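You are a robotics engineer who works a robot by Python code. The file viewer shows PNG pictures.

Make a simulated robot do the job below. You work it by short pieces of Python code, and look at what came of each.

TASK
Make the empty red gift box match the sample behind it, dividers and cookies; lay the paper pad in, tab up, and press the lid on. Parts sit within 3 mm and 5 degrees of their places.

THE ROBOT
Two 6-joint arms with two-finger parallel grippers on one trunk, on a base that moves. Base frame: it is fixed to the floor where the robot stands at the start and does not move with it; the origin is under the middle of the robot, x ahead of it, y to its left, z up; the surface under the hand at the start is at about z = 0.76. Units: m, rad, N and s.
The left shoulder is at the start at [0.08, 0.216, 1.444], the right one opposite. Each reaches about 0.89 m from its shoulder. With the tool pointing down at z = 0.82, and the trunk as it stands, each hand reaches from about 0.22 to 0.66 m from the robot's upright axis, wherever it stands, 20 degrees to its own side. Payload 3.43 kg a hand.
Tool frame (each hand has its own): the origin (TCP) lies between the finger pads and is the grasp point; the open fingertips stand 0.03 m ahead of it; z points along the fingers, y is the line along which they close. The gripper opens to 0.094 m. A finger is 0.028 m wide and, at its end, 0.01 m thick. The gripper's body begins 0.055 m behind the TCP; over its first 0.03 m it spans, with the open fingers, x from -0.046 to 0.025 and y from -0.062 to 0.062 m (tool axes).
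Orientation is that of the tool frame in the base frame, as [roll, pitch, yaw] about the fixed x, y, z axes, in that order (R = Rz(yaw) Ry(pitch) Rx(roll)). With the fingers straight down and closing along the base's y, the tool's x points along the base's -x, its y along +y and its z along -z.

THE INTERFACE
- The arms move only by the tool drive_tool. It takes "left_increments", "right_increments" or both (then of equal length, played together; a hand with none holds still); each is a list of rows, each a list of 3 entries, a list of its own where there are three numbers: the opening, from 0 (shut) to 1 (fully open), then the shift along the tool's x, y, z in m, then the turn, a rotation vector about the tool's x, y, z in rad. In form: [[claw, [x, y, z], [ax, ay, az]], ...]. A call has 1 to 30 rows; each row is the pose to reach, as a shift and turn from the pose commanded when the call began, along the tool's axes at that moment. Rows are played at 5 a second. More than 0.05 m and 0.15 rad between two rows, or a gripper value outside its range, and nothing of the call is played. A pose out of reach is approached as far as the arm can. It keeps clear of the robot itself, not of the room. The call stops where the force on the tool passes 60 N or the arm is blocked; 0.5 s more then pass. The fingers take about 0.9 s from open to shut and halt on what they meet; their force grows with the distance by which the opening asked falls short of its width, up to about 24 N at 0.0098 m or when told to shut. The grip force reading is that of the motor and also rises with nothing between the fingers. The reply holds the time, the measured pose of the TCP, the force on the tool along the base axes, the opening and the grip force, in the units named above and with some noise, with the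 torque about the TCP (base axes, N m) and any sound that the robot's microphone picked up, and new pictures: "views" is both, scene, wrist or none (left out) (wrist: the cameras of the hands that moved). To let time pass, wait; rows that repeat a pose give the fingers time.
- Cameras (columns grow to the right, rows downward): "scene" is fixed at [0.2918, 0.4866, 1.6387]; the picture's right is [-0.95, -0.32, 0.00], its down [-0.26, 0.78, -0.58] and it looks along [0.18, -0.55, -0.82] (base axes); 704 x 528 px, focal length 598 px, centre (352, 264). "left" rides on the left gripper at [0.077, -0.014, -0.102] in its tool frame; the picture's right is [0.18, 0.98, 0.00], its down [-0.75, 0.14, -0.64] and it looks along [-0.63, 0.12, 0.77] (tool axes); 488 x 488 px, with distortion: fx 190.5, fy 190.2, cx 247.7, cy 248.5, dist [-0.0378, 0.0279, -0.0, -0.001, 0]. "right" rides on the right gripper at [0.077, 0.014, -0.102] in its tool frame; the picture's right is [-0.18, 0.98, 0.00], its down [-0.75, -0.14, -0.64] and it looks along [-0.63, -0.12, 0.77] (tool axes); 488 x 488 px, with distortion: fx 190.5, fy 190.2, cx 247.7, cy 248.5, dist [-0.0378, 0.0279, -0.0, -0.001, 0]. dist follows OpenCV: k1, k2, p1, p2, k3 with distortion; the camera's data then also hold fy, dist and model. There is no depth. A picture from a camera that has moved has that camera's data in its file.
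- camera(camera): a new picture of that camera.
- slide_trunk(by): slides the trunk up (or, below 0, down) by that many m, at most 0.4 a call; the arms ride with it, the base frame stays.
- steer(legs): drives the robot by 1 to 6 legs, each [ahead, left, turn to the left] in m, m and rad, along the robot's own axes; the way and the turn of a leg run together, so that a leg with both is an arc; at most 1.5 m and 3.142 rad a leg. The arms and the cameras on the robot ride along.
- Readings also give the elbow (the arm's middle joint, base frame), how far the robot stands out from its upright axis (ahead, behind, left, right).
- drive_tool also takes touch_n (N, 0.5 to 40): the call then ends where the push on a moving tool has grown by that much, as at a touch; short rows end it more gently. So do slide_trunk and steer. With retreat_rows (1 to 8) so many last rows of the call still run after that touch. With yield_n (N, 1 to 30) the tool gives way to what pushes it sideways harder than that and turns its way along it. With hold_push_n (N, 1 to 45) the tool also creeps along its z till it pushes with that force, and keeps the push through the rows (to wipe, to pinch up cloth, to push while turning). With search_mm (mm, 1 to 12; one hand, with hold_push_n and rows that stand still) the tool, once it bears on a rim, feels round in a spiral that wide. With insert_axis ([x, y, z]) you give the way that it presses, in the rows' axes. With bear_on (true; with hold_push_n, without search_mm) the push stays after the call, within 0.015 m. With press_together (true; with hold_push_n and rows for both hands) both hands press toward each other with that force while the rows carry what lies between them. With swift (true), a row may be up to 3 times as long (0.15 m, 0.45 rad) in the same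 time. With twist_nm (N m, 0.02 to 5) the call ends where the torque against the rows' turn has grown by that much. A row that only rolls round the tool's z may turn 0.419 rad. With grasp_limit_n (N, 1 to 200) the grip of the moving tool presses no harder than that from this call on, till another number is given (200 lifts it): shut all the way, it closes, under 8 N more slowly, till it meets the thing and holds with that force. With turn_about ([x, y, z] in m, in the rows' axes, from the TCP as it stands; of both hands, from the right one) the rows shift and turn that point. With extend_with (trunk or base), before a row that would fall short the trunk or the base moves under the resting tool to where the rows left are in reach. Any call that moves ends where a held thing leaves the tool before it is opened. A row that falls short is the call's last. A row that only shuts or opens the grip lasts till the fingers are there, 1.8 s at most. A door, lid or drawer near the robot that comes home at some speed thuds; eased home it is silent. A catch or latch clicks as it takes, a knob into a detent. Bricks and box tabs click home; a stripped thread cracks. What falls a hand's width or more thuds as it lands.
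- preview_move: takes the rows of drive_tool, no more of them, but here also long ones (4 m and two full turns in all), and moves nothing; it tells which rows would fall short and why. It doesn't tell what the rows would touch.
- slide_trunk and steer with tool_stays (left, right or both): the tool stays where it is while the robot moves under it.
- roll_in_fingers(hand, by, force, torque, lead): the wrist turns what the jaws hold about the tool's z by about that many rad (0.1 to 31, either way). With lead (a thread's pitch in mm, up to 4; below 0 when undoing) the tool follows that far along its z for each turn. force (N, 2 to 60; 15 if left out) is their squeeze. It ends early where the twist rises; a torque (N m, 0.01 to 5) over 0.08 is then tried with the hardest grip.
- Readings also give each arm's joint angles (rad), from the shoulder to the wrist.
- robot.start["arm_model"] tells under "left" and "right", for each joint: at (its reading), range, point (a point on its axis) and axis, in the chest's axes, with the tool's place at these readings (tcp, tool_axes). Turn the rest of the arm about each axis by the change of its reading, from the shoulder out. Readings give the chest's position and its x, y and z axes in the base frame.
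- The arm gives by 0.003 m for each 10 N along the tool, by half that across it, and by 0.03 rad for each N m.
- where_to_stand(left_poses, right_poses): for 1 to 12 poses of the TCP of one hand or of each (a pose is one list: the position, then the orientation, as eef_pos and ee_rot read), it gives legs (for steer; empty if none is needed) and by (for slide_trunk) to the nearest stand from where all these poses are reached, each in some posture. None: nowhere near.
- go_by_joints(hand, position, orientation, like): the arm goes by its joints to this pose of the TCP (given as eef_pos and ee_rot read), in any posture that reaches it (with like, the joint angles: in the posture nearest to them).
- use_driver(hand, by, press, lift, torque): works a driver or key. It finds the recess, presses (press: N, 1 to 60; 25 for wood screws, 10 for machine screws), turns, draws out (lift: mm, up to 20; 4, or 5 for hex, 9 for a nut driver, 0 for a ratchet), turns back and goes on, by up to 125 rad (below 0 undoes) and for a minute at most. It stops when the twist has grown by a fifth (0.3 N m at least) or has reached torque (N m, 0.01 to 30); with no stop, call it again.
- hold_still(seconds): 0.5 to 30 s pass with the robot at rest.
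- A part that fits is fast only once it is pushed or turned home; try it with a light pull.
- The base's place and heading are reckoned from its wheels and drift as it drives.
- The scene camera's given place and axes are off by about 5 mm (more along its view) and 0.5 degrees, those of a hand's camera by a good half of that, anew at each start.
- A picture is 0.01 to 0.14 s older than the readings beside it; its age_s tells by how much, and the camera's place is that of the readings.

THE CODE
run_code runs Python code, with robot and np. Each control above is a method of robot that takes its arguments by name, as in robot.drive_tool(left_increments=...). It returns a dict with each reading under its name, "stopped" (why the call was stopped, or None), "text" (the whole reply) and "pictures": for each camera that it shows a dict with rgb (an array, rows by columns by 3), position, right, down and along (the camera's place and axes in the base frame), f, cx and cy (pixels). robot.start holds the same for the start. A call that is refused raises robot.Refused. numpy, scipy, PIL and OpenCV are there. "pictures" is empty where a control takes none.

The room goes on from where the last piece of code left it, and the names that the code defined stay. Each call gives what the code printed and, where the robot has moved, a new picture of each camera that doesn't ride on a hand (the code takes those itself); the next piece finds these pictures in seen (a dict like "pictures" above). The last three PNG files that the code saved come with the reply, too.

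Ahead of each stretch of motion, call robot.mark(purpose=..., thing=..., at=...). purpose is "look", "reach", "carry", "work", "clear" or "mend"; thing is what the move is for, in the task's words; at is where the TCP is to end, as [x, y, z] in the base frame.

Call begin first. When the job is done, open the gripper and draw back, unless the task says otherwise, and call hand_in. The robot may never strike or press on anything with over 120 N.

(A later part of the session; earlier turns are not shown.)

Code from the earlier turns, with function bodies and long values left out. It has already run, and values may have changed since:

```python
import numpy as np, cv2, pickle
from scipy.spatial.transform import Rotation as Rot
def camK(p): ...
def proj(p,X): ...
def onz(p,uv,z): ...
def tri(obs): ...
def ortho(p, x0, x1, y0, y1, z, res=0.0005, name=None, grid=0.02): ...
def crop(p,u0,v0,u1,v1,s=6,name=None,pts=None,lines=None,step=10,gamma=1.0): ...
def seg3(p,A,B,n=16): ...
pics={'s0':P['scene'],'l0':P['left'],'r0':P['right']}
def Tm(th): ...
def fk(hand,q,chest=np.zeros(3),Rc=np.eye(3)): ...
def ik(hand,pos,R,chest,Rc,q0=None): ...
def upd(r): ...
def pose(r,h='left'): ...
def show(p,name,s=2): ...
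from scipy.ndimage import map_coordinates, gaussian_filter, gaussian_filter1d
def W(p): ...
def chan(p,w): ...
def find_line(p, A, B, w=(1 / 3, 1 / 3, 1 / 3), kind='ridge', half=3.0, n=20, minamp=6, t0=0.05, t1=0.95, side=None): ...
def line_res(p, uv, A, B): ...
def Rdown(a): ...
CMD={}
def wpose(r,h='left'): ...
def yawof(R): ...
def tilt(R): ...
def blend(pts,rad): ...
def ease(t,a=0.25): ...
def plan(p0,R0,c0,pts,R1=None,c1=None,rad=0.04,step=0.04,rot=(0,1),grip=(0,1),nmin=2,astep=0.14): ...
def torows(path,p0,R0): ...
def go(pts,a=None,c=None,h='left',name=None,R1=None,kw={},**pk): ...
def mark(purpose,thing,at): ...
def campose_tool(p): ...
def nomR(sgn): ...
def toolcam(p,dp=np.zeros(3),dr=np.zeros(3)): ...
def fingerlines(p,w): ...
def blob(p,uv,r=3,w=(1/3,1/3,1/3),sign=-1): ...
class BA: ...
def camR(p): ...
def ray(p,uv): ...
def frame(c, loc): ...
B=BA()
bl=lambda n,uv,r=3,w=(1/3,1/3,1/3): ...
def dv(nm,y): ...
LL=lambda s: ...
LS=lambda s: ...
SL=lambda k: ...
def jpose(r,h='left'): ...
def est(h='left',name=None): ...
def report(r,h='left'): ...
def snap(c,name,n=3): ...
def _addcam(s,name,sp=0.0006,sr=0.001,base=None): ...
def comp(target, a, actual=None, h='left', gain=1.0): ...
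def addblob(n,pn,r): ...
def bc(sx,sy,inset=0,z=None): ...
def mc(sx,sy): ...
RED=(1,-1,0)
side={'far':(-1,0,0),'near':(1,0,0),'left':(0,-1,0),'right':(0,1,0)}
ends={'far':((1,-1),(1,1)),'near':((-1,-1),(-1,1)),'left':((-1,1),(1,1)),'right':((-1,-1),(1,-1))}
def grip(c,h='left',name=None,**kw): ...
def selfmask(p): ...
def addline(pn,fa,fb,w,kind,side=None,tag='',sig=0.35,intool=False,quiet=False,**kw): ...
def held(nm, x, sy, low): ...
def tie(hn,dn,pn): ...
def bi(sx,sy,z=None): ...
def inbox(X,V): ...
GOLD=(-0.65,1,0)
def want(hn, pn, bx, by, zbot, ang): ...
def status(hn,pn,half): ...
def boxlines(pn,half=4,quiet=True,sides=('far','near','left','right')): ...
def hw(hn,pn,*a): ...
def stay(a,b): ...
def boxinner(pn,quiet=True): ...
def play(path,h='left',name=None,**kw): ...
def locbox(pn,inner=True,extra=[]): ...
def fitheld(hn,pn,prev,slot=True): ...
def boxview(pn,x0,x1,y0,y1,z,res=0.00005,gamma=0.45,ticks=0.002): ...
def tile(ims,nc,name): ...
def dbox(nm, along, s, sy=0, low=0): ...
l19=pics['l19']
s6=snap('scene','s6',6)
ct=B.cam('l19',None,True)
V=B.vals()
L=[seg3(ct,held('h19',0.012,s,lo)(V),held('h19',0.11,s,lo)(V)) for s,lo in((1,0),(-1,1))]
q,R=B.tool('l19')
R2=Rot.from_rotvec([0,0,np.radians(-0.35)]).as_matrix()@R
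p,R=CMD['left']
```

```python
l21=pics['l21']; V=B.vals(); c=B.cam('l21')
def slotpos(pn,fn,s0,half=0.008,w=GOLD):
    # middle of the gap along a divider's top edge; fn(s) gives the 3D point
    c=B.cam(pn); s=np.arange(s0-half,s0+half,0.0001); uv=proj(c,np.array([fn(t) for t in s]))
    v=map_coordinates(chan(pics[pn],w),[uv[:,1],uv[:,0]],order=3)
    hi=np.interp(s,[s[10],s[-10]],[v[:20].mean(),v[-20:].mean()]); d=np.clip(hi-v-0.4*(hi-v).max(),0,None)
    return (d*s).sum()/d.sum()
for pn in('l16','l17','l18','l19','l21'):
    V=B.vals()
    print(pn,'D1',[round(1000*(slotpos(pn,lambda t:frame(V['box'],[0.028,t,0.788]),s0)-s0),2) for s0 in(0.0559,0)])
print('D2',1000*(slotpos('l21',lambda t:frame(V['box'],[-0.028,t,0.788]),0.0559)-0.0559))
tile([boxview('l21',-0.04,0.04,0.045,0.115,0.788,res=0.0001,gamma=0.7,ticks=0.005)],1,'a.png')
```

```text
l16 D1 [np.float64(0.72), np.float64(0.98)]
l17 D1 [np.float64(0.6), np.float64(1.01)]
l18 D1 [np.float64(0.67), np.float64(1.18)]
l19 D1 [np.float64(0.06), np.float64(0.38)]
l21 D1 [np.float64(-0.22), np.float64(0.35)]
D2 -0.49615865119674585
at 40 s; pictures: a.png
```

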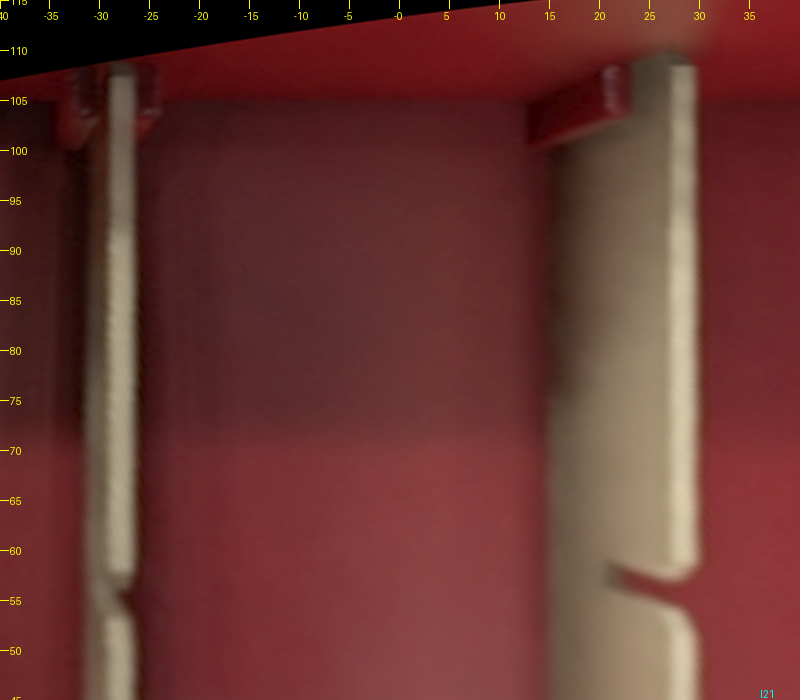

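```python
def release(z,c=0.13):
    p,R=CMD['left']
    return play([(np.array([p[0],p[1],z-0.0005]),R,0.0),(np.array([p[0],p[1],z]),R,c),(np.array([p[0],p[1],z]),R,c)])
p,R=CMD['left']; V=B.vals()
mark('clear','second long divider',[p[0],p[1],0.87])
release(0.808)
mark('reach','short divider',[V['s3'][0],V['s3'][1],0.806])
r=go([[p[0],p[1],0.872],[V['s3'][0],V['s3'][1],0.872],[V['s3'][0],V['s3'][1],0.83]],a=90+np.degrees(V['s3'][2]),rad=0.04,name='l22')
show(pics['l22'],'a.png',2)
s7=snap('scene','s7',8); crop(s7,180,290,390,500,6,'b.png',gamma=0.8)
```

```text
t=41.5 stop=None pos=[0.4046 0.2843 0.8052] J=[0.4047 0.2848 0.8057] yaw=89.82 tilt=[-0.06  0.15] | cmd=[0.4056 0.2863 0.808 ] 89.94 [-0.06 -0.16]
    F=[ 0.3 -0.1  0.2] M=[-0.02  0.    0.01] open=0.0124 gf=0.0
t=44.6 stop=None pos=[ 0.5158 -0.0267  0.8277] J=[ 0.5169 -0.0261  0.8268] yaw=89.87 tilt=[-0.08  0.23] | cmd=[ 0.5182 -0.0244  0.83  ] 90.18 [ 0. -0.]
    F=[ 0.4 -0.2  0.1] M=[0.03 0.01 0.02] open=0.0124 gf=0.0
at 45 s; pictures: scene, a.png, b.png
```

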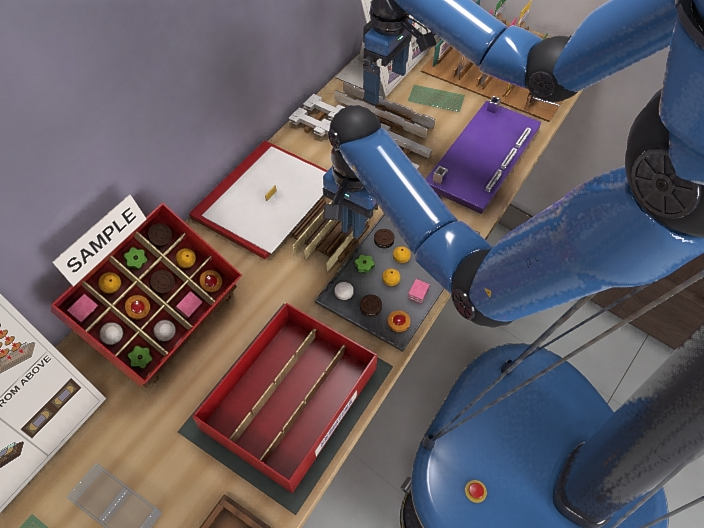

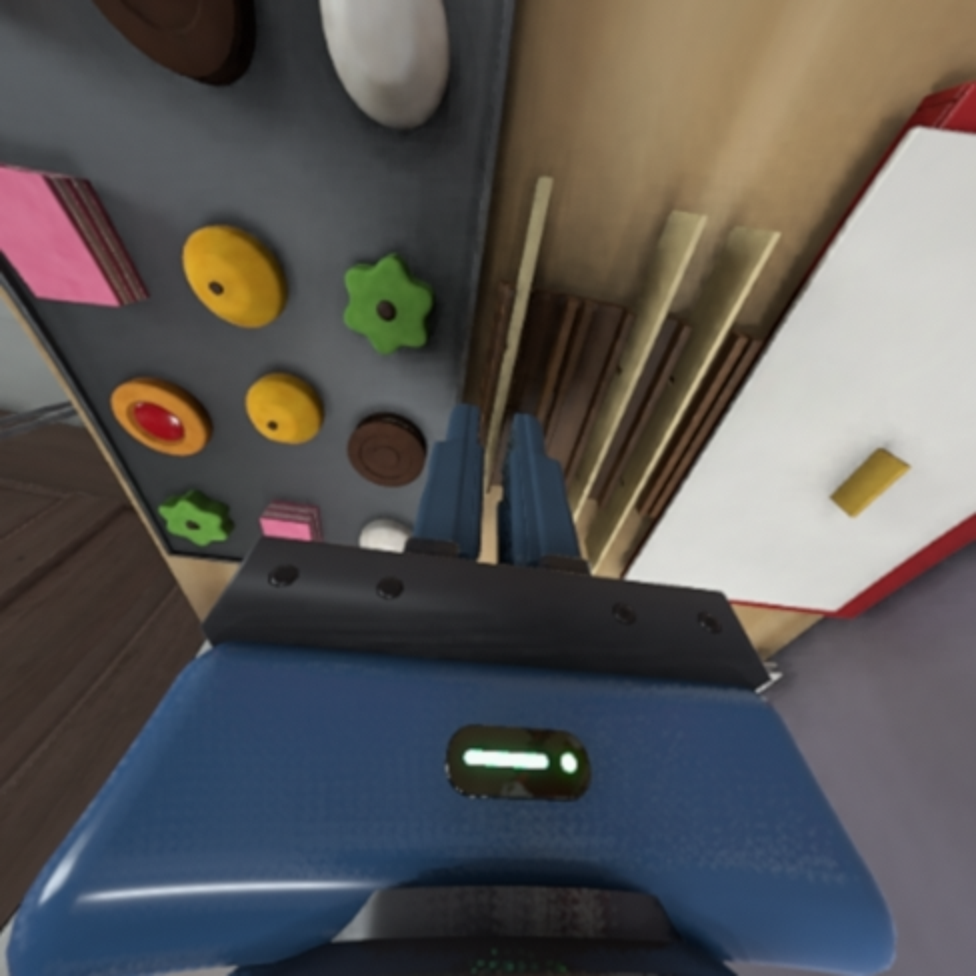

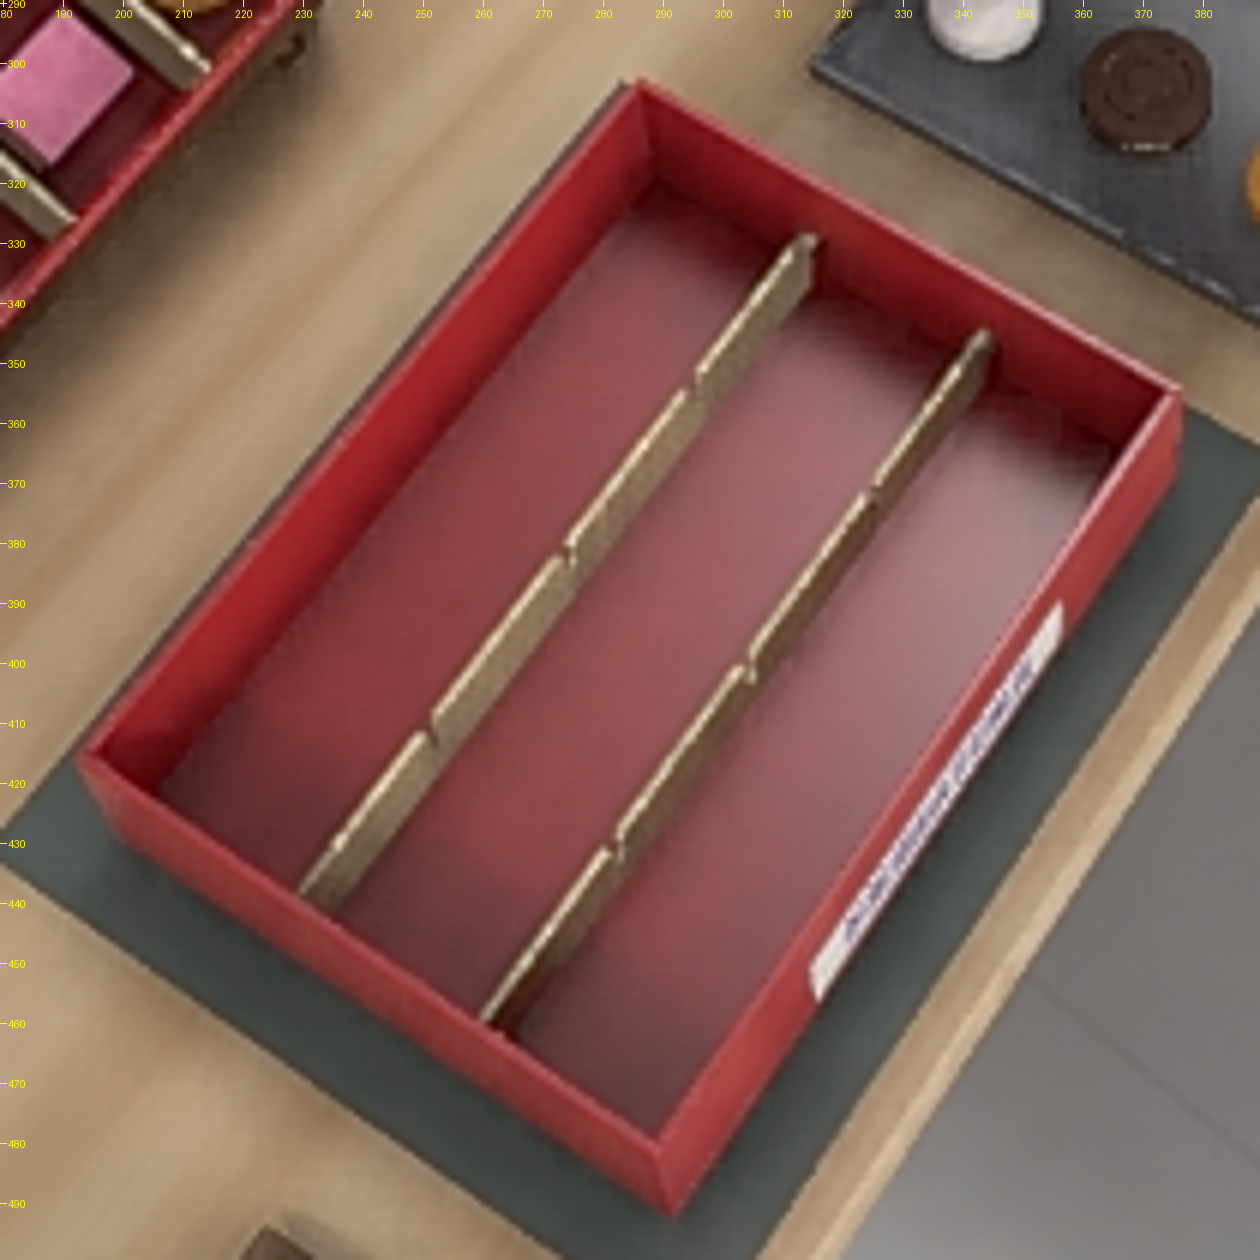

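```python
def locrack(pn,nms,blobs=(('greenA',8),('yelA',7),('yelB',5),('greenB',5)),half=3):
    B.addcam(pn)
    for k,r_ in blobs:
        uv=proj(B.cam(pn),B.vals()[k])
        if 12<uv[0]<476 and 12<uv[1]<476 and not pics[pn]['mask'][int(uv[1]),int(uv[0])]: addblob(pn,k,r_)
    B.solve(['d_'+pn])
    for nm in nms: addline(pn,dv(nm,lambda V:0.02),dv(nm,LS(1)),(0,1,0),'ridge',None,'top'+nm,sig=0.6,half=half,n=16,quiet=False)
    B.solve(['d_'+pn]); q,R=B.tool(pn); print(pn,q,yawof(R),tilt(R),(B.vals()['d_'+pn]*1000).round(1))
locrack('l22',['s3'])
B.addcam('s7'); V=B.vals()
for pn in('s3','s7'):
    c=B.cam(pn); o=[]
    for sd,zz in(('far',None),('right',None),('left','zt'),('near','zt')):
        A_,B_=bc(*ends[sd][0],0,zz)(V),bc(*ends[sd][1],0,zz)(V)
        uv=find_line(c,A_,B_,RED,'up',side=side[sd],half=2.5,n=20); e=line_res(c,uv,A_,B_); o.append((sd,e[:6].mean().round(2),e[-6:].mean().round(2)))
    print(pn,[(a,float(b),float(c_)) for a,b,c_ in o])
q,R=B.tool('l22')
CMD['left']=(q,R)
tgt=np.array([V['s3'][0],V['s3'][1],0.8062])
r=go([tgt],a=90+np.degrees(V['s3'][2]),step=0.012,name='l23')
locrack('l23',['s3'])
crop(pics['l23'],200,50,340,290,5,'a.png',gamma=0.7,pts=[proj(B.cam('l23'),dv('s3',LS(1))(V))])
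```

```text
l22 tops3 13 0.88 0.16
l22 [ 0.5163 -0.0261  0.827 ] 89.88280604552185 [-0.0871  0.2018] [-0.2 -0.2 -0.2 -0.4  0.2  0.2]
s3 [('far', 0.02, -0.03), ('right', 0.03, 0.1), ('left', 0.03, -0.02), ('near', -0.07, 0.02)]
s7 [('far', -0.12, -0.08), ('right', 0.6, 0.68), ('left', 0.7, 0.67), ('near', -0.25, -0.02)]
t=45.4 stop=None pos=[ 0.5165 -0.0246  0.8068] J=[ 0.5176 -0.024   0.8063] yaw=90.36 tilt=[ 0.16 -0.2 ] | cmd=[ 0.5182 -0.0244  0.8062] 90.18 [ 0. -0.]
    F=[ 0.2 -0.8 -0.8] M=[-0.01 -0.02  0.02] open=0.0124 gf=0.1
l23 tops3 15 0.95 0.15
l23 [ 0.5171 -0.0242  0.8064] 90.3820186292771 [ 0.1471 -0.2245] [-0.1 -0.  -0.2 -0.4  0.2  0.5]
at 45 s; pictures: scene, a.png
```

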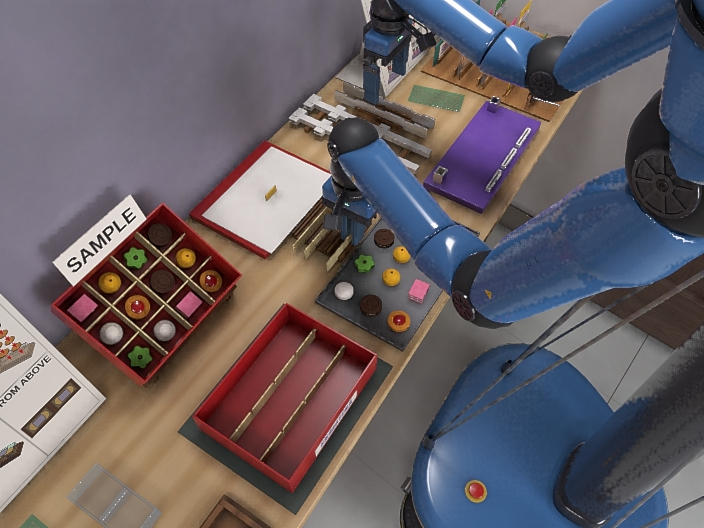

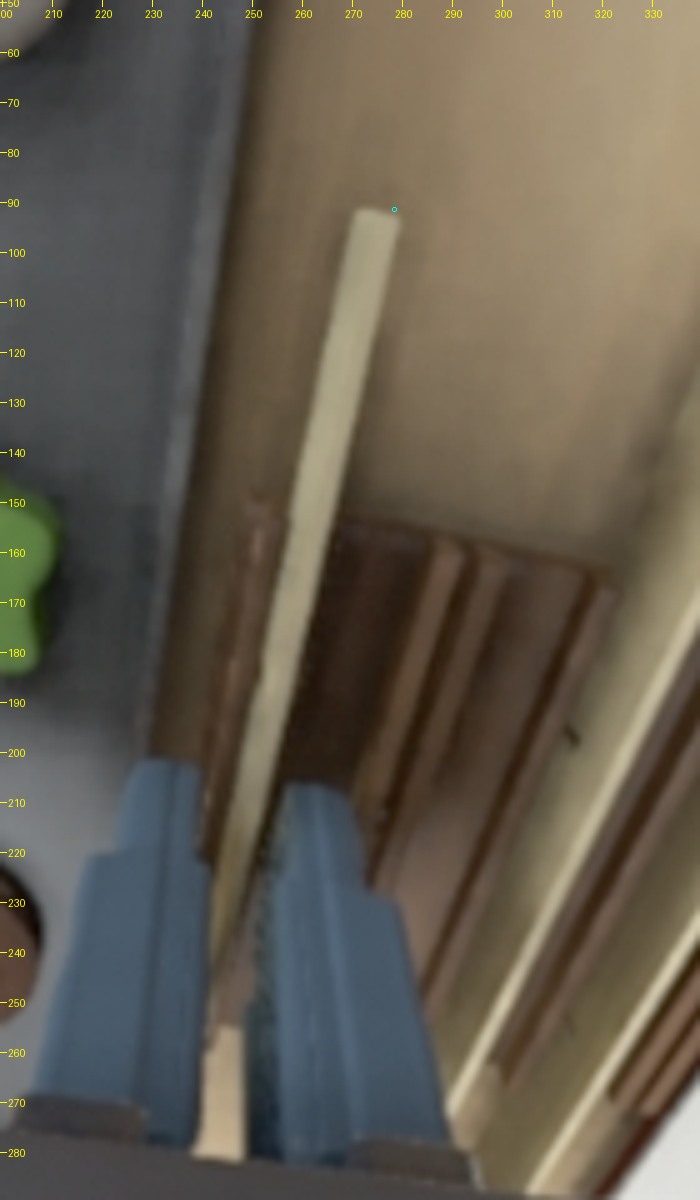

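```python
OLD=B.obs; B.obs=[]
B.par['box']['m']=B.par['box']['v'].copy(); B.par['box']['s']=np.array([.002,.002,.01])
def scenebox(pn):
    for sd,zz in(('far',None),('right',None),('left','zt'),('near','zt')):
        addline(pn,bc(*ends[sd][0],0,zz),bc(*ends[sd][1],0,zz),RED,'up',side[sd],'rim'+sd,half=2.5,quiet=True,sig=0.25)
scenebox('s7'); B.solve(['box']); B.show('box'); V=B.vals()
for x in(0.028,-0.028): print(x,[round(float(1000*(slotpos('s7',lambda t:frame(V['box'],[x,t,0.788]),s0,w=(0,1,0))-s0)),2) for s0 in(0.0559,0,-0.0559)])
r=grip(0.0)
q=B.tool('l23')[0]; p=CMD['left'][0]
B.add('h24',[V['s3'][1]-q[1],q[2]-V['ztop'][0],0,0,0],[0.001,0.001,0.003,0.0002,0.001]); B.show('h24')
tp,tR=want('h24',None,0,0.0559+0.0005,0.8155,180); print(tp)
mark('carry','short divider',[tp[0],tp[1],0.806])
r=go([[p[0],p[1],0.88],[tp[0],tp[1],0.88],tp],R1=tR,rad=0.035,rot=(0.14,0.92),name='l24')
show(pics['l24'],'a.png',3)
```

```text
box [433.2 284.5  -0. ] +- [0.1 0.1 1.8]
0.028 [0.86, 1.1, 1.61]
-0.028 [0.24, 0.01, 0.39]
t=46.2 stop=None pos=[ 0.5177 -0.0257  0.8072] J=[ 0.5181 -0.0243  0.807 ] yaw=90.24 tilt=[ 0.21 -0.22] | cmd=[ 0.5182 -0.0244  0.8062] 90.18 [ 0. -0.]
    F=[ 0.8  0.1 -0.6] M=[-0.02 -0.   -0.05] open=0.0009 gf=23.8
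h24 [-0.1 18.4  0.   0.   0. ] +- [0.]
[0.433  0.3409 0.86  ]
t=50.7 stop=None pos=[0.4318 0.3404 0.8593] J=[0.4323 0.3407 0.8591] yaw=179.87 tilt=[ 0.13 -0.12] | cmd=[0.433  0.3409 0.86  ] 180.00 [0. 0.]
    F=[-0.8  0.2 -0.2] M=[0.02 0.01 0.  ] open=0.0008 gf=24.0
at 51 s; pictures: scene, a.png
```

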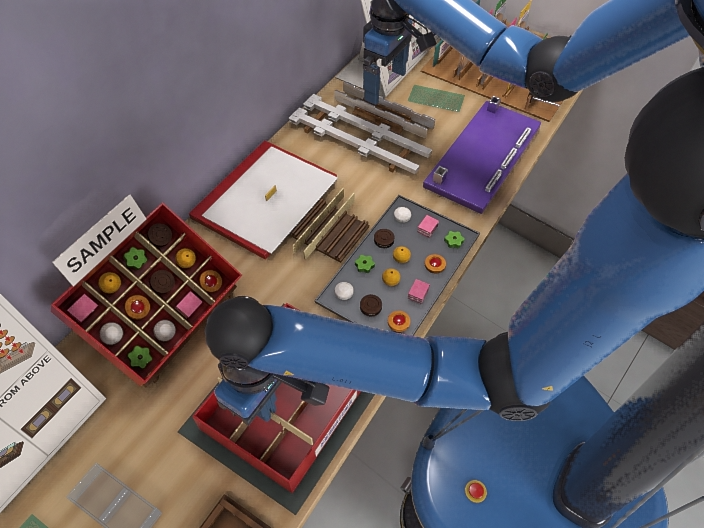

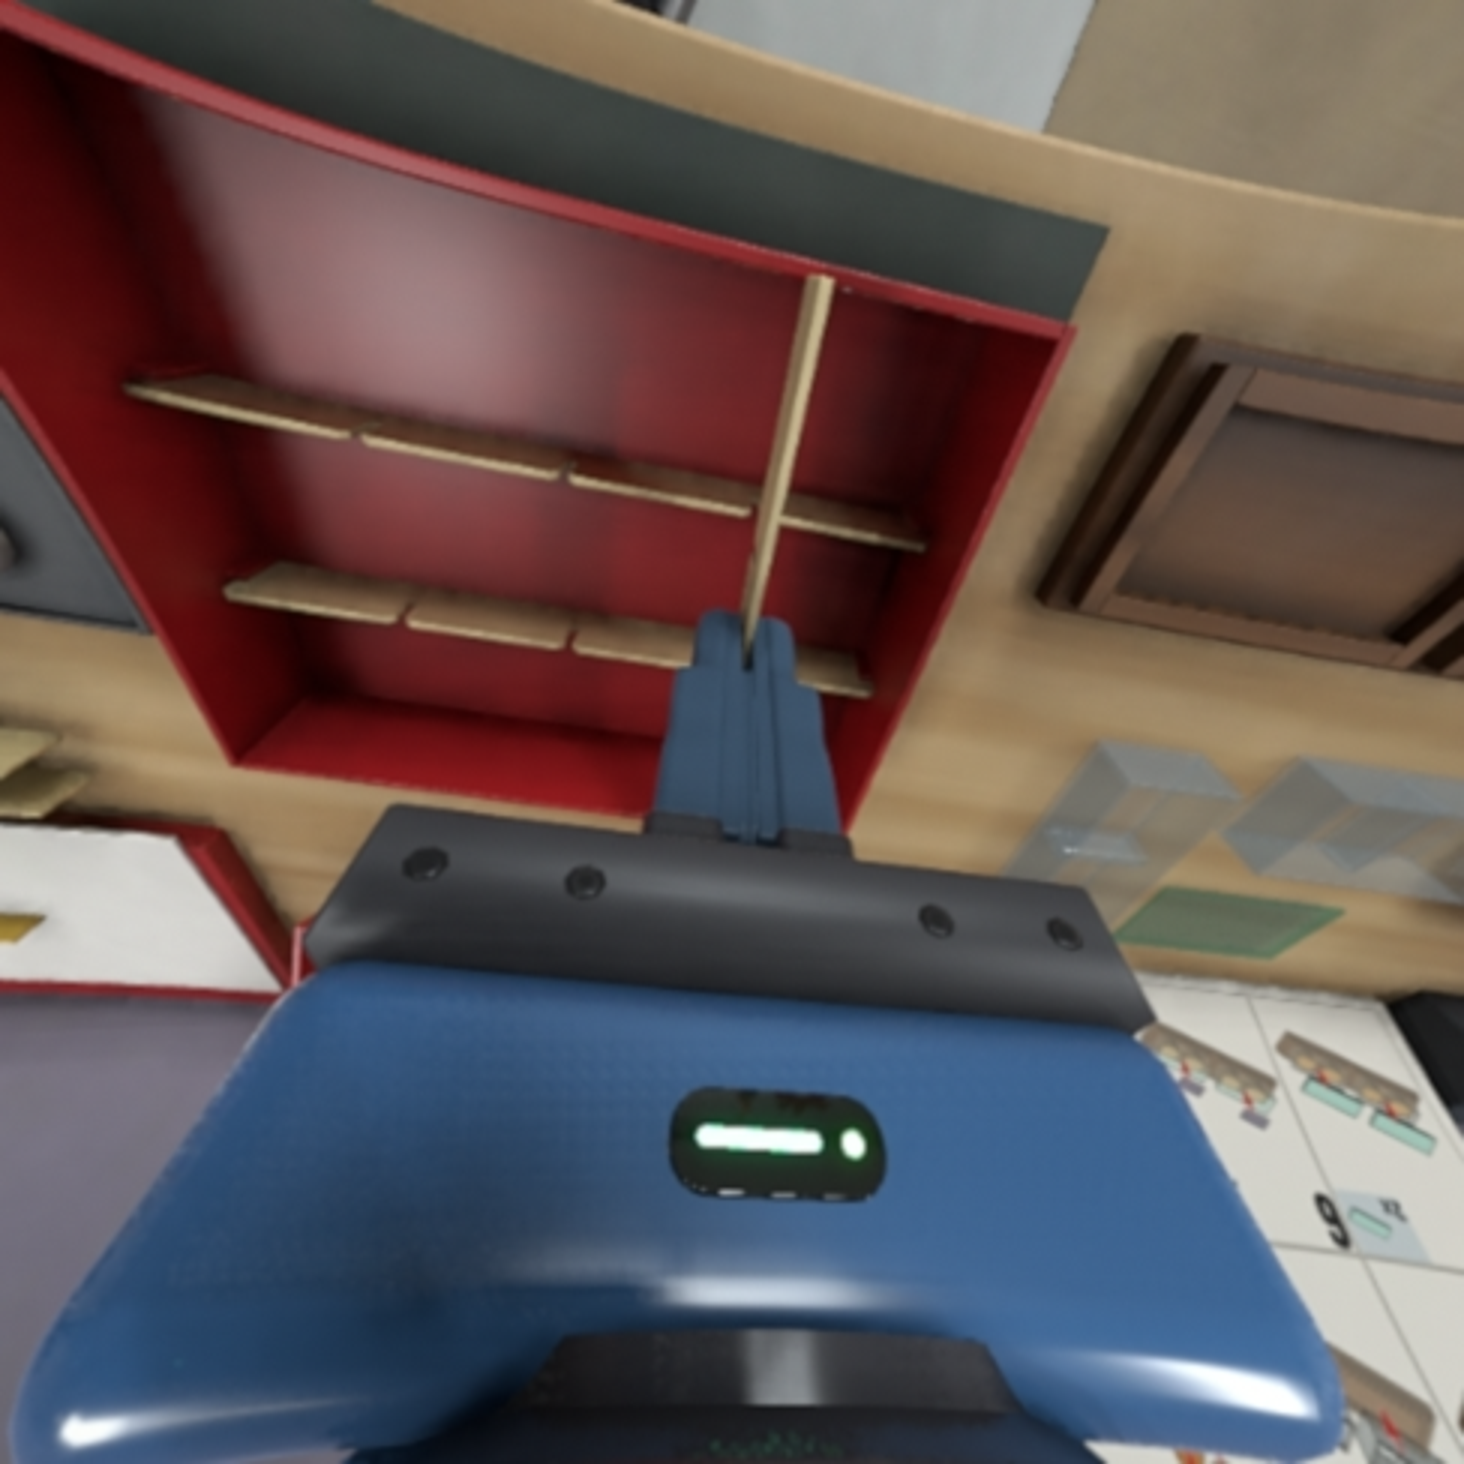

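```python
l24=pics['l24']; B.addcam('l24'); boxlines('l24',quiet=False)
B.solve(['d_l24','box']); B.show('d_l24','box')
addline('l24',held('h24',0.018,1,0),held('h24',0.08,1,0),GOLD,'up',(0,-1,0),'top',intool=True,half=2,n=24)
addline('l24',held('h24',0.035,-1,1),held('h24',0.08,-1,1),GOLD,'up',(0,1,0),'bot',intool=True,half=2,n=24)
V=B.vals(); c=B.cam('l24'); ct=B.cam('l24',None,True)
for x in(0.028,-0.028): print(x,[round(float(1000*(slotpos('l24',lambda t:frame(V['box'],[x,t,0.788]),s0)-s0)),2) for s0 in(0,-0.0559)])
status('h24','l24',0.083)
pts=[proj(ct,held('h24',LS(1),s,lo)(V)) for s,lo in((1,0),(-1,0),(-1,1))]+[proj(ct,held('h24',0.028,-1,1)(V))]
L=[seg3(c,bi(-1,0.2)(V),bi(-1,0.9)(V)),seg3(c,bc(-1,0.2)(V),bc(-1,0.9)(V))]
crop(l24,235,75,305,225,9,'a.png',gamma=0.7,pts=pts,lines=L)
boxview('l24',-0.045,0.045,-0.115,0.115,0.788,res=0.0002,gamma=0.7,ticks=0.01).save('b.png')
```

```text
l24 rimfar 15 0.11 0.17
l24 rimnear 24 1.59 0.46
l24 rimleft 23 -1.16 0.25
l24 rimright 19 -0.67 0.30
d_l24 [-0.6 -0.8 -0.2 -0.3 -0.8 -0.2] +- [0.2 0.2 0.2 1.  0.9 0.9]
box [433.2 284.6   0.5] +- [0.1 0.1 1.2]
l24 top 24 0.15 0.08
l24 bot 24 0.23 0.10
0.028 [0.91, 1.55]
-0.028 [-0.08, 0.07]
  bottom end 1 [-84.2  55.8 814.6]
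  bottom end -1 [ 81.8  55.3 815.2]
at 51 s; pictures: a.png, b.png
```

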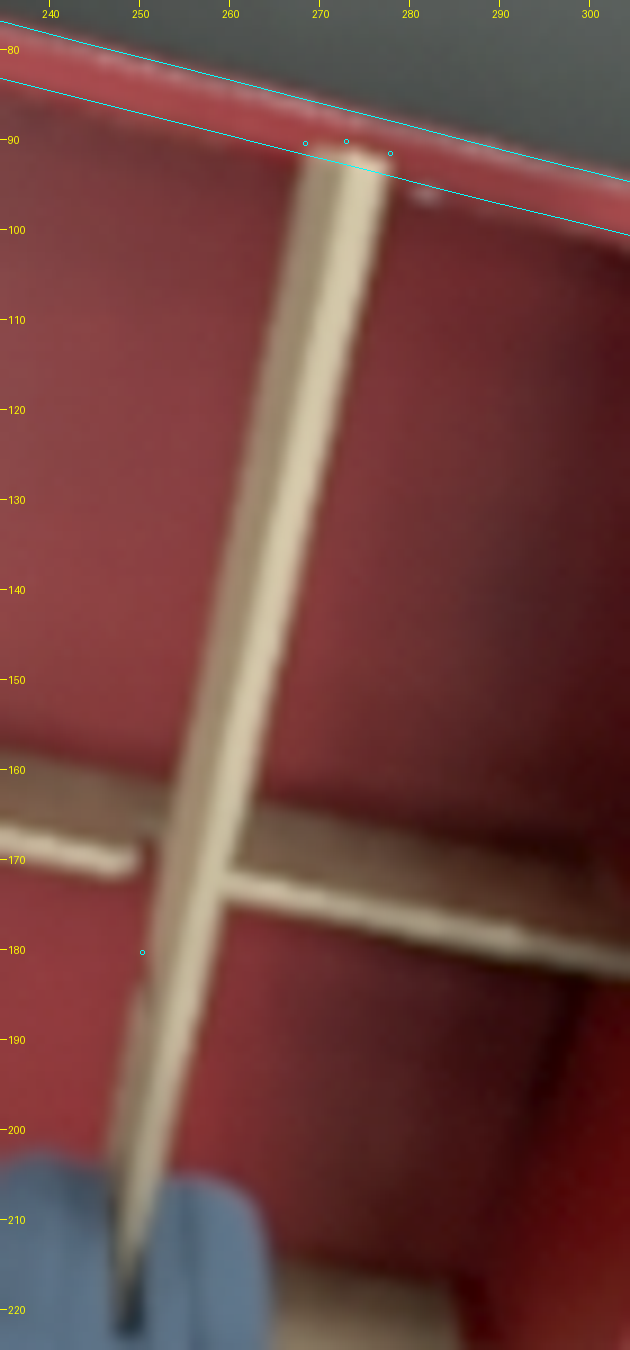

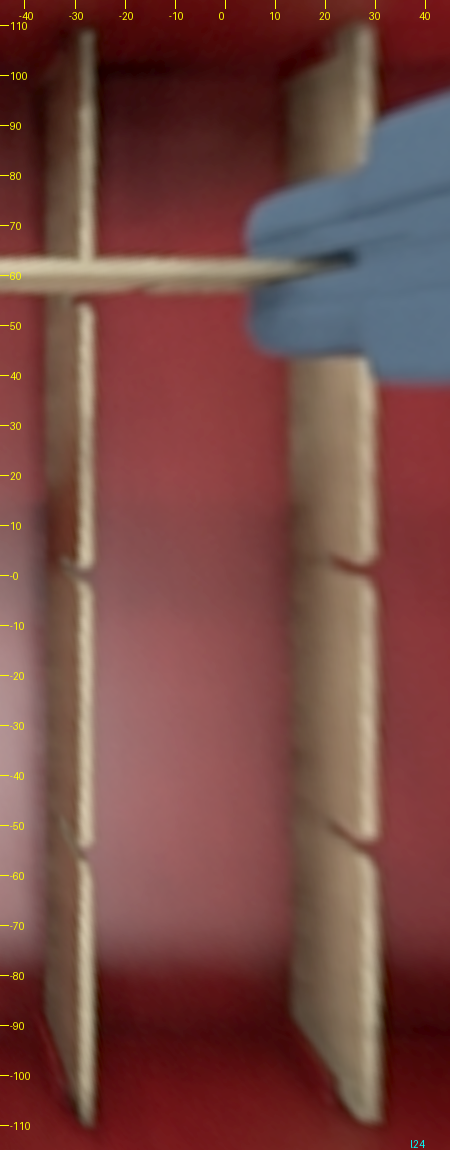

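```python
B.pt('l24',held('h24',LS(1),0,0),(275.3,91.6),0.4,True,'end')
B.solve(['h24']); B.show('h24')
def adjust(hn,pn,bx,by,ang,z=None):
    # new commanded pose: the step that takes the held divider from where it is seen to where it should be
    V=B.vals(); q,R=B.tool(pn); X=inbox(q+R@held(hn,0,0,1)(V),V)
    e=inbox(q+R@held(hn,0.05,0,1)(V),V)-X; a=np.degrees(np.arctan2(e[1],e[0]))%360
    d=np.array([bx-X[0],by-X[1],0]); print('  seen',(X*1000).round(1),round(a,2),'step',(d*1000).round(1),round(ang-a,2))
    p,Rc=CMD['left']; p=p+d
    if z is not None: p[2]=CMD['left'][0][2]+z-X[2]
    return p,Rot.from_rotvec([0,0,np.radians(ang-a)]).as_matrix()@Rc
pc,Rc_=adjust('h24','l24',0,0.05635,180.7,0.813)
r=go([pc],R1=Rc_,step=0.002,name='l25')
locbox('l25',inner=False); status('h24','l25',0.0829)
crop(pics['l25'],250,75,305,110,14,'a.png',gamma=0.7)
```

```text
h24 [-0.4 18.3 -0.   0.1  0.1] +- [0.1 0.9 3.  0.1 0.9]
  seen [ -0.9  55.6 815. ] 179.82 step [0.9 0.8 0. ] 0.88
t=51.4 stop=None pos=[0.4333 0.342  0.8577] J=[0.4335 0.3426 0.8574] yaw=180.84 tilt=[ 0.19 -0.09] | cmd=[0.434  0.3417 0.8581] 180.88 [0. 0.]
    F=[-0.  -0.2 -0.2] M=[ 0.04 -0.   -0.03] open=0.0008 gf=24.5
l25 tool [0.4325 0.3416 0.8575] d [-1.1 -0.6 -0.2 -0.2 -0.5 -0.6]
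  bottom end 1 [-83.   55.9 812.8]
  bottom end -1 [ 82.8  58.2 813.4]
at 51 s; pictures: scene, a.png
```

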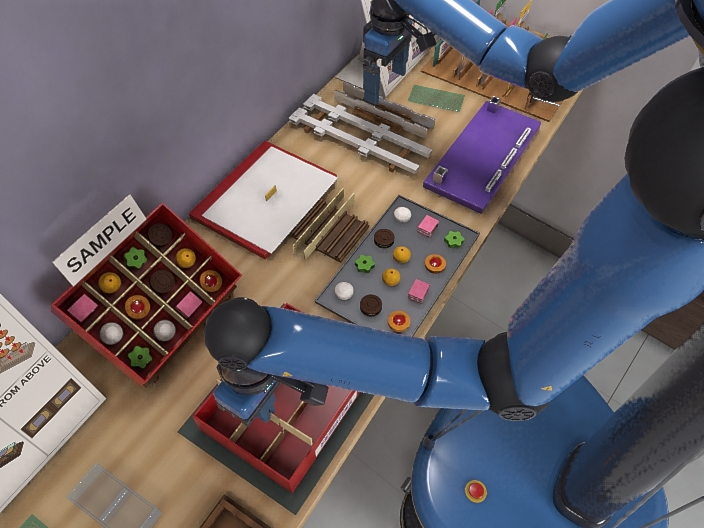

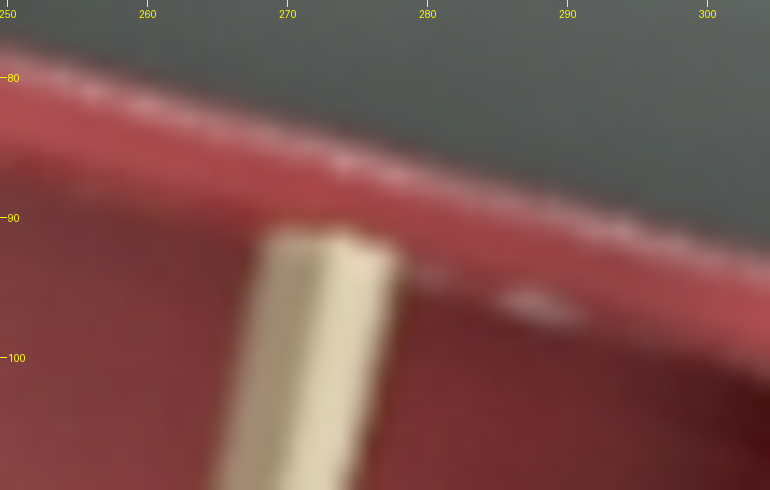

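```python
p,R=CMD['left']
r=go([[p[0],p[1]-0.0005,p[2]-0.001],[p[0],p[1]-0.0005,p[2]-0.0225]],rad=0.001,step=0.005,name='l26',kw=dict(touch_n=2.5))
locbox('l26',inner=False); status('h24','l26',0.028)
V=B.vals()
for x in(0.028,-0.028): print(x,[round(float(1000*(slotpos('l26',lambda t:frame(V['box'],[x,t,0.788]),s0)-s0)),2) for s0 in(0,-0.0559)])
boxview('l26',-0.045,-0.010,0.043,0.070,0.788,res=0.00004,gamma=0.7).save('a.png')
```

```text
t=53.0 stop=None pos=[0.4342 0.3405 0.8364] J=[0.4347 0.342  0.8356] yaw=180.79 tilt=[ 0.19 -0.09] | cmd=[0.434  0.3412 0.8356] 180.88 [0. 0.]
    F=[ 1.1  0.2 -0.2] M=[0.   0.03 0.  ] open=0.0008 gf=23.6
l26 tool [0.4337 0.3408 0.8358] d [-0.8 -0.4 -0.1 -0.2 -0.4 -0.4]
  bottom end 1 [-26.9  55.9 791.3]
  bottom end -1 [ 29.1  56.6 791.5]
0.028 [0.71, 1.32]
-0.028 [-0.11, 0.16]
at 53 s; pictures: scene, a.png
```

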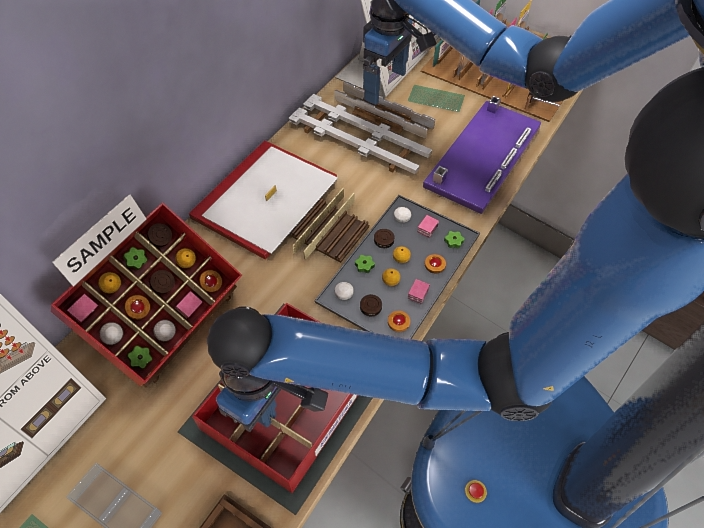

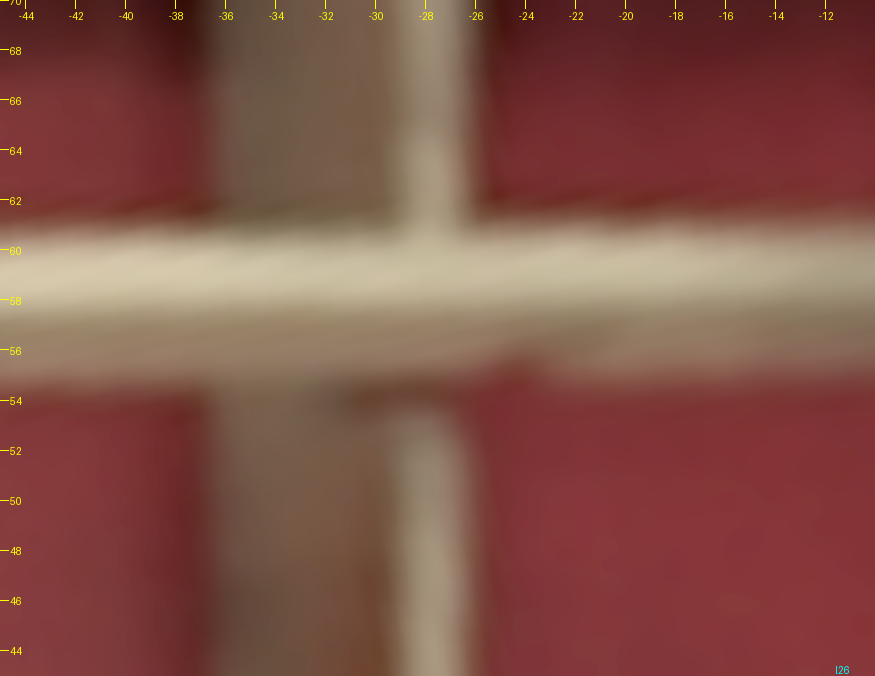

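```python
p,R=CMD['left']
mark('work','short divider',[p[0],p[1],0.806])
r=go([[p[0]-0.0009,p[1],p[2]-0.001],[p[0]-0.0009,p[1],0.801]],rad=0.001,step=0.004,name='l27',kw=dict(touch_n=18))
locbox('l27',inner=False); status('h24','l27',0.028)
show(pics['l27'],'a.png',3)
```

```text
t=55.6 stop=None pos=[0.4323 0.3406 0.8064] J=[0.4328 0.3399 0.8071] yaw=180.71 tilt=[0.24 0.02] | cmd=[0.4331 0.3412 0.801 ] 180.88 [0. 0.]
    F=[-2.5  0.2 13.6] M=[-0.03  0.14  0.02] open=0.0008 gf=23.8
l27 tool [0.4328 0.34   0.8072] d [-0.2 -0.4  0.7 -0.3 -0.4 -0.8]
  bottom end 1 [-27.8  55.2 762.6]
  bottom end -1 [ 28.2  55.8 762.9]
at 56 s; pictures: scene, a.png
```

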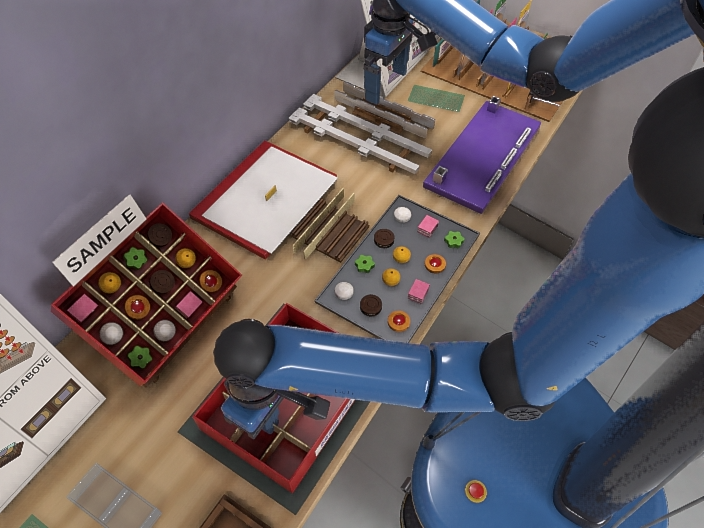

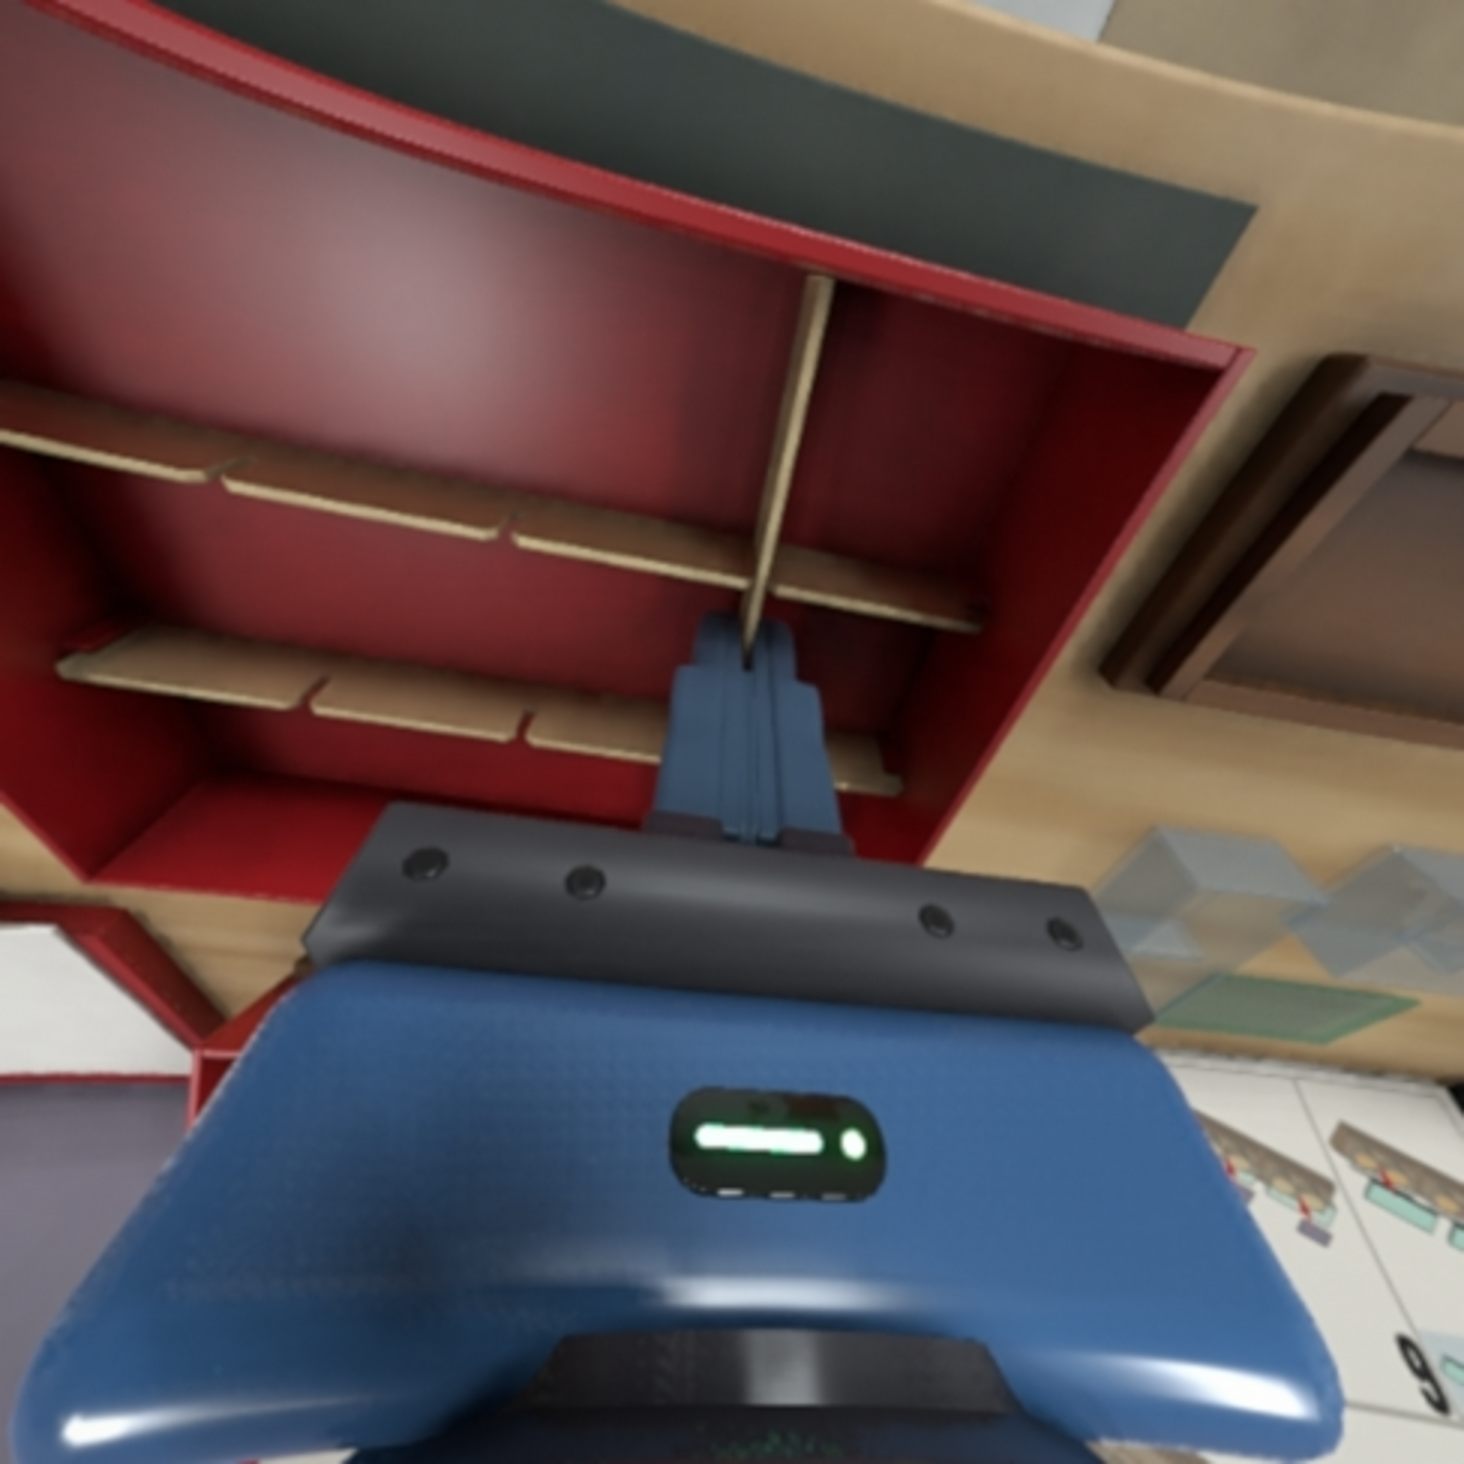

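```python
p,R=CMD['left']; V=B.vals()
mark('clear','short divider',[p[0],p[1],0.87])
release(0.8068)
mark('reach','second short divider',[V['s2'][0],V['s2'][1],0.806])
r=go([[p[0],p[1],0.872],[V['s2'][0]+0.0003,V['s2'][1],0.872],[V['s2'][0]+0.0003,V['s2'][1],0.825]],a=90+np.degrees(V['s2'][2]),rad=0.04,rot=(0.1,0.9),name='l28')
locrack('l28',['s1'])
crop(pics['l28'],200,50,340,290,5,'a.png',gamma=0.7,pts=[proj(B.cam('l28'),dv(k,LS(1))(V)) for k in('s2','s1')])
s8=snap('scene','s8',8); crop(s8,180,290,390,500,6,'b.png',gamma=0.8)
```

```text
t=56.5 stop=None pos=[0.4318 0.3409 0.806 ] J=[0.4333 0.3409 0.8067] yaw=180.81 tilt=[ 0.22 -0.01] | cmd=[0.4331 0.3412 0.8068] 180.88 [0. 0.]
    F=[-0.2 -0.4 -0.4] M=[-0.03  0.01  0.02] open=0.0123 gf=0.2
t=60.6 stop=None pos=[ 0.5679 -0.024   0.8265] J=[ 0.568  -0.0238  0.8261] yaw=90.19 tilt=[ 0.26 -0.11] | cmd=[ 0.5669 -0.0242  0.825 ] 90.21 [0. 0.]
    F=[ 0.2 -0.1 -0.4] M=[ 0.01  0.   -0.01] open=0.0123 gf=0.1
l28 tops1 16 0.74 0.20
l28 [ 0.567  -0.0229  0.826 ] 90.20520413145572 [ 0.256  -0.1068] [-0.8  0.5 -0.3  0.   0.2  0.2]
at 61 s; pictures: scene, a.png, b.png
```

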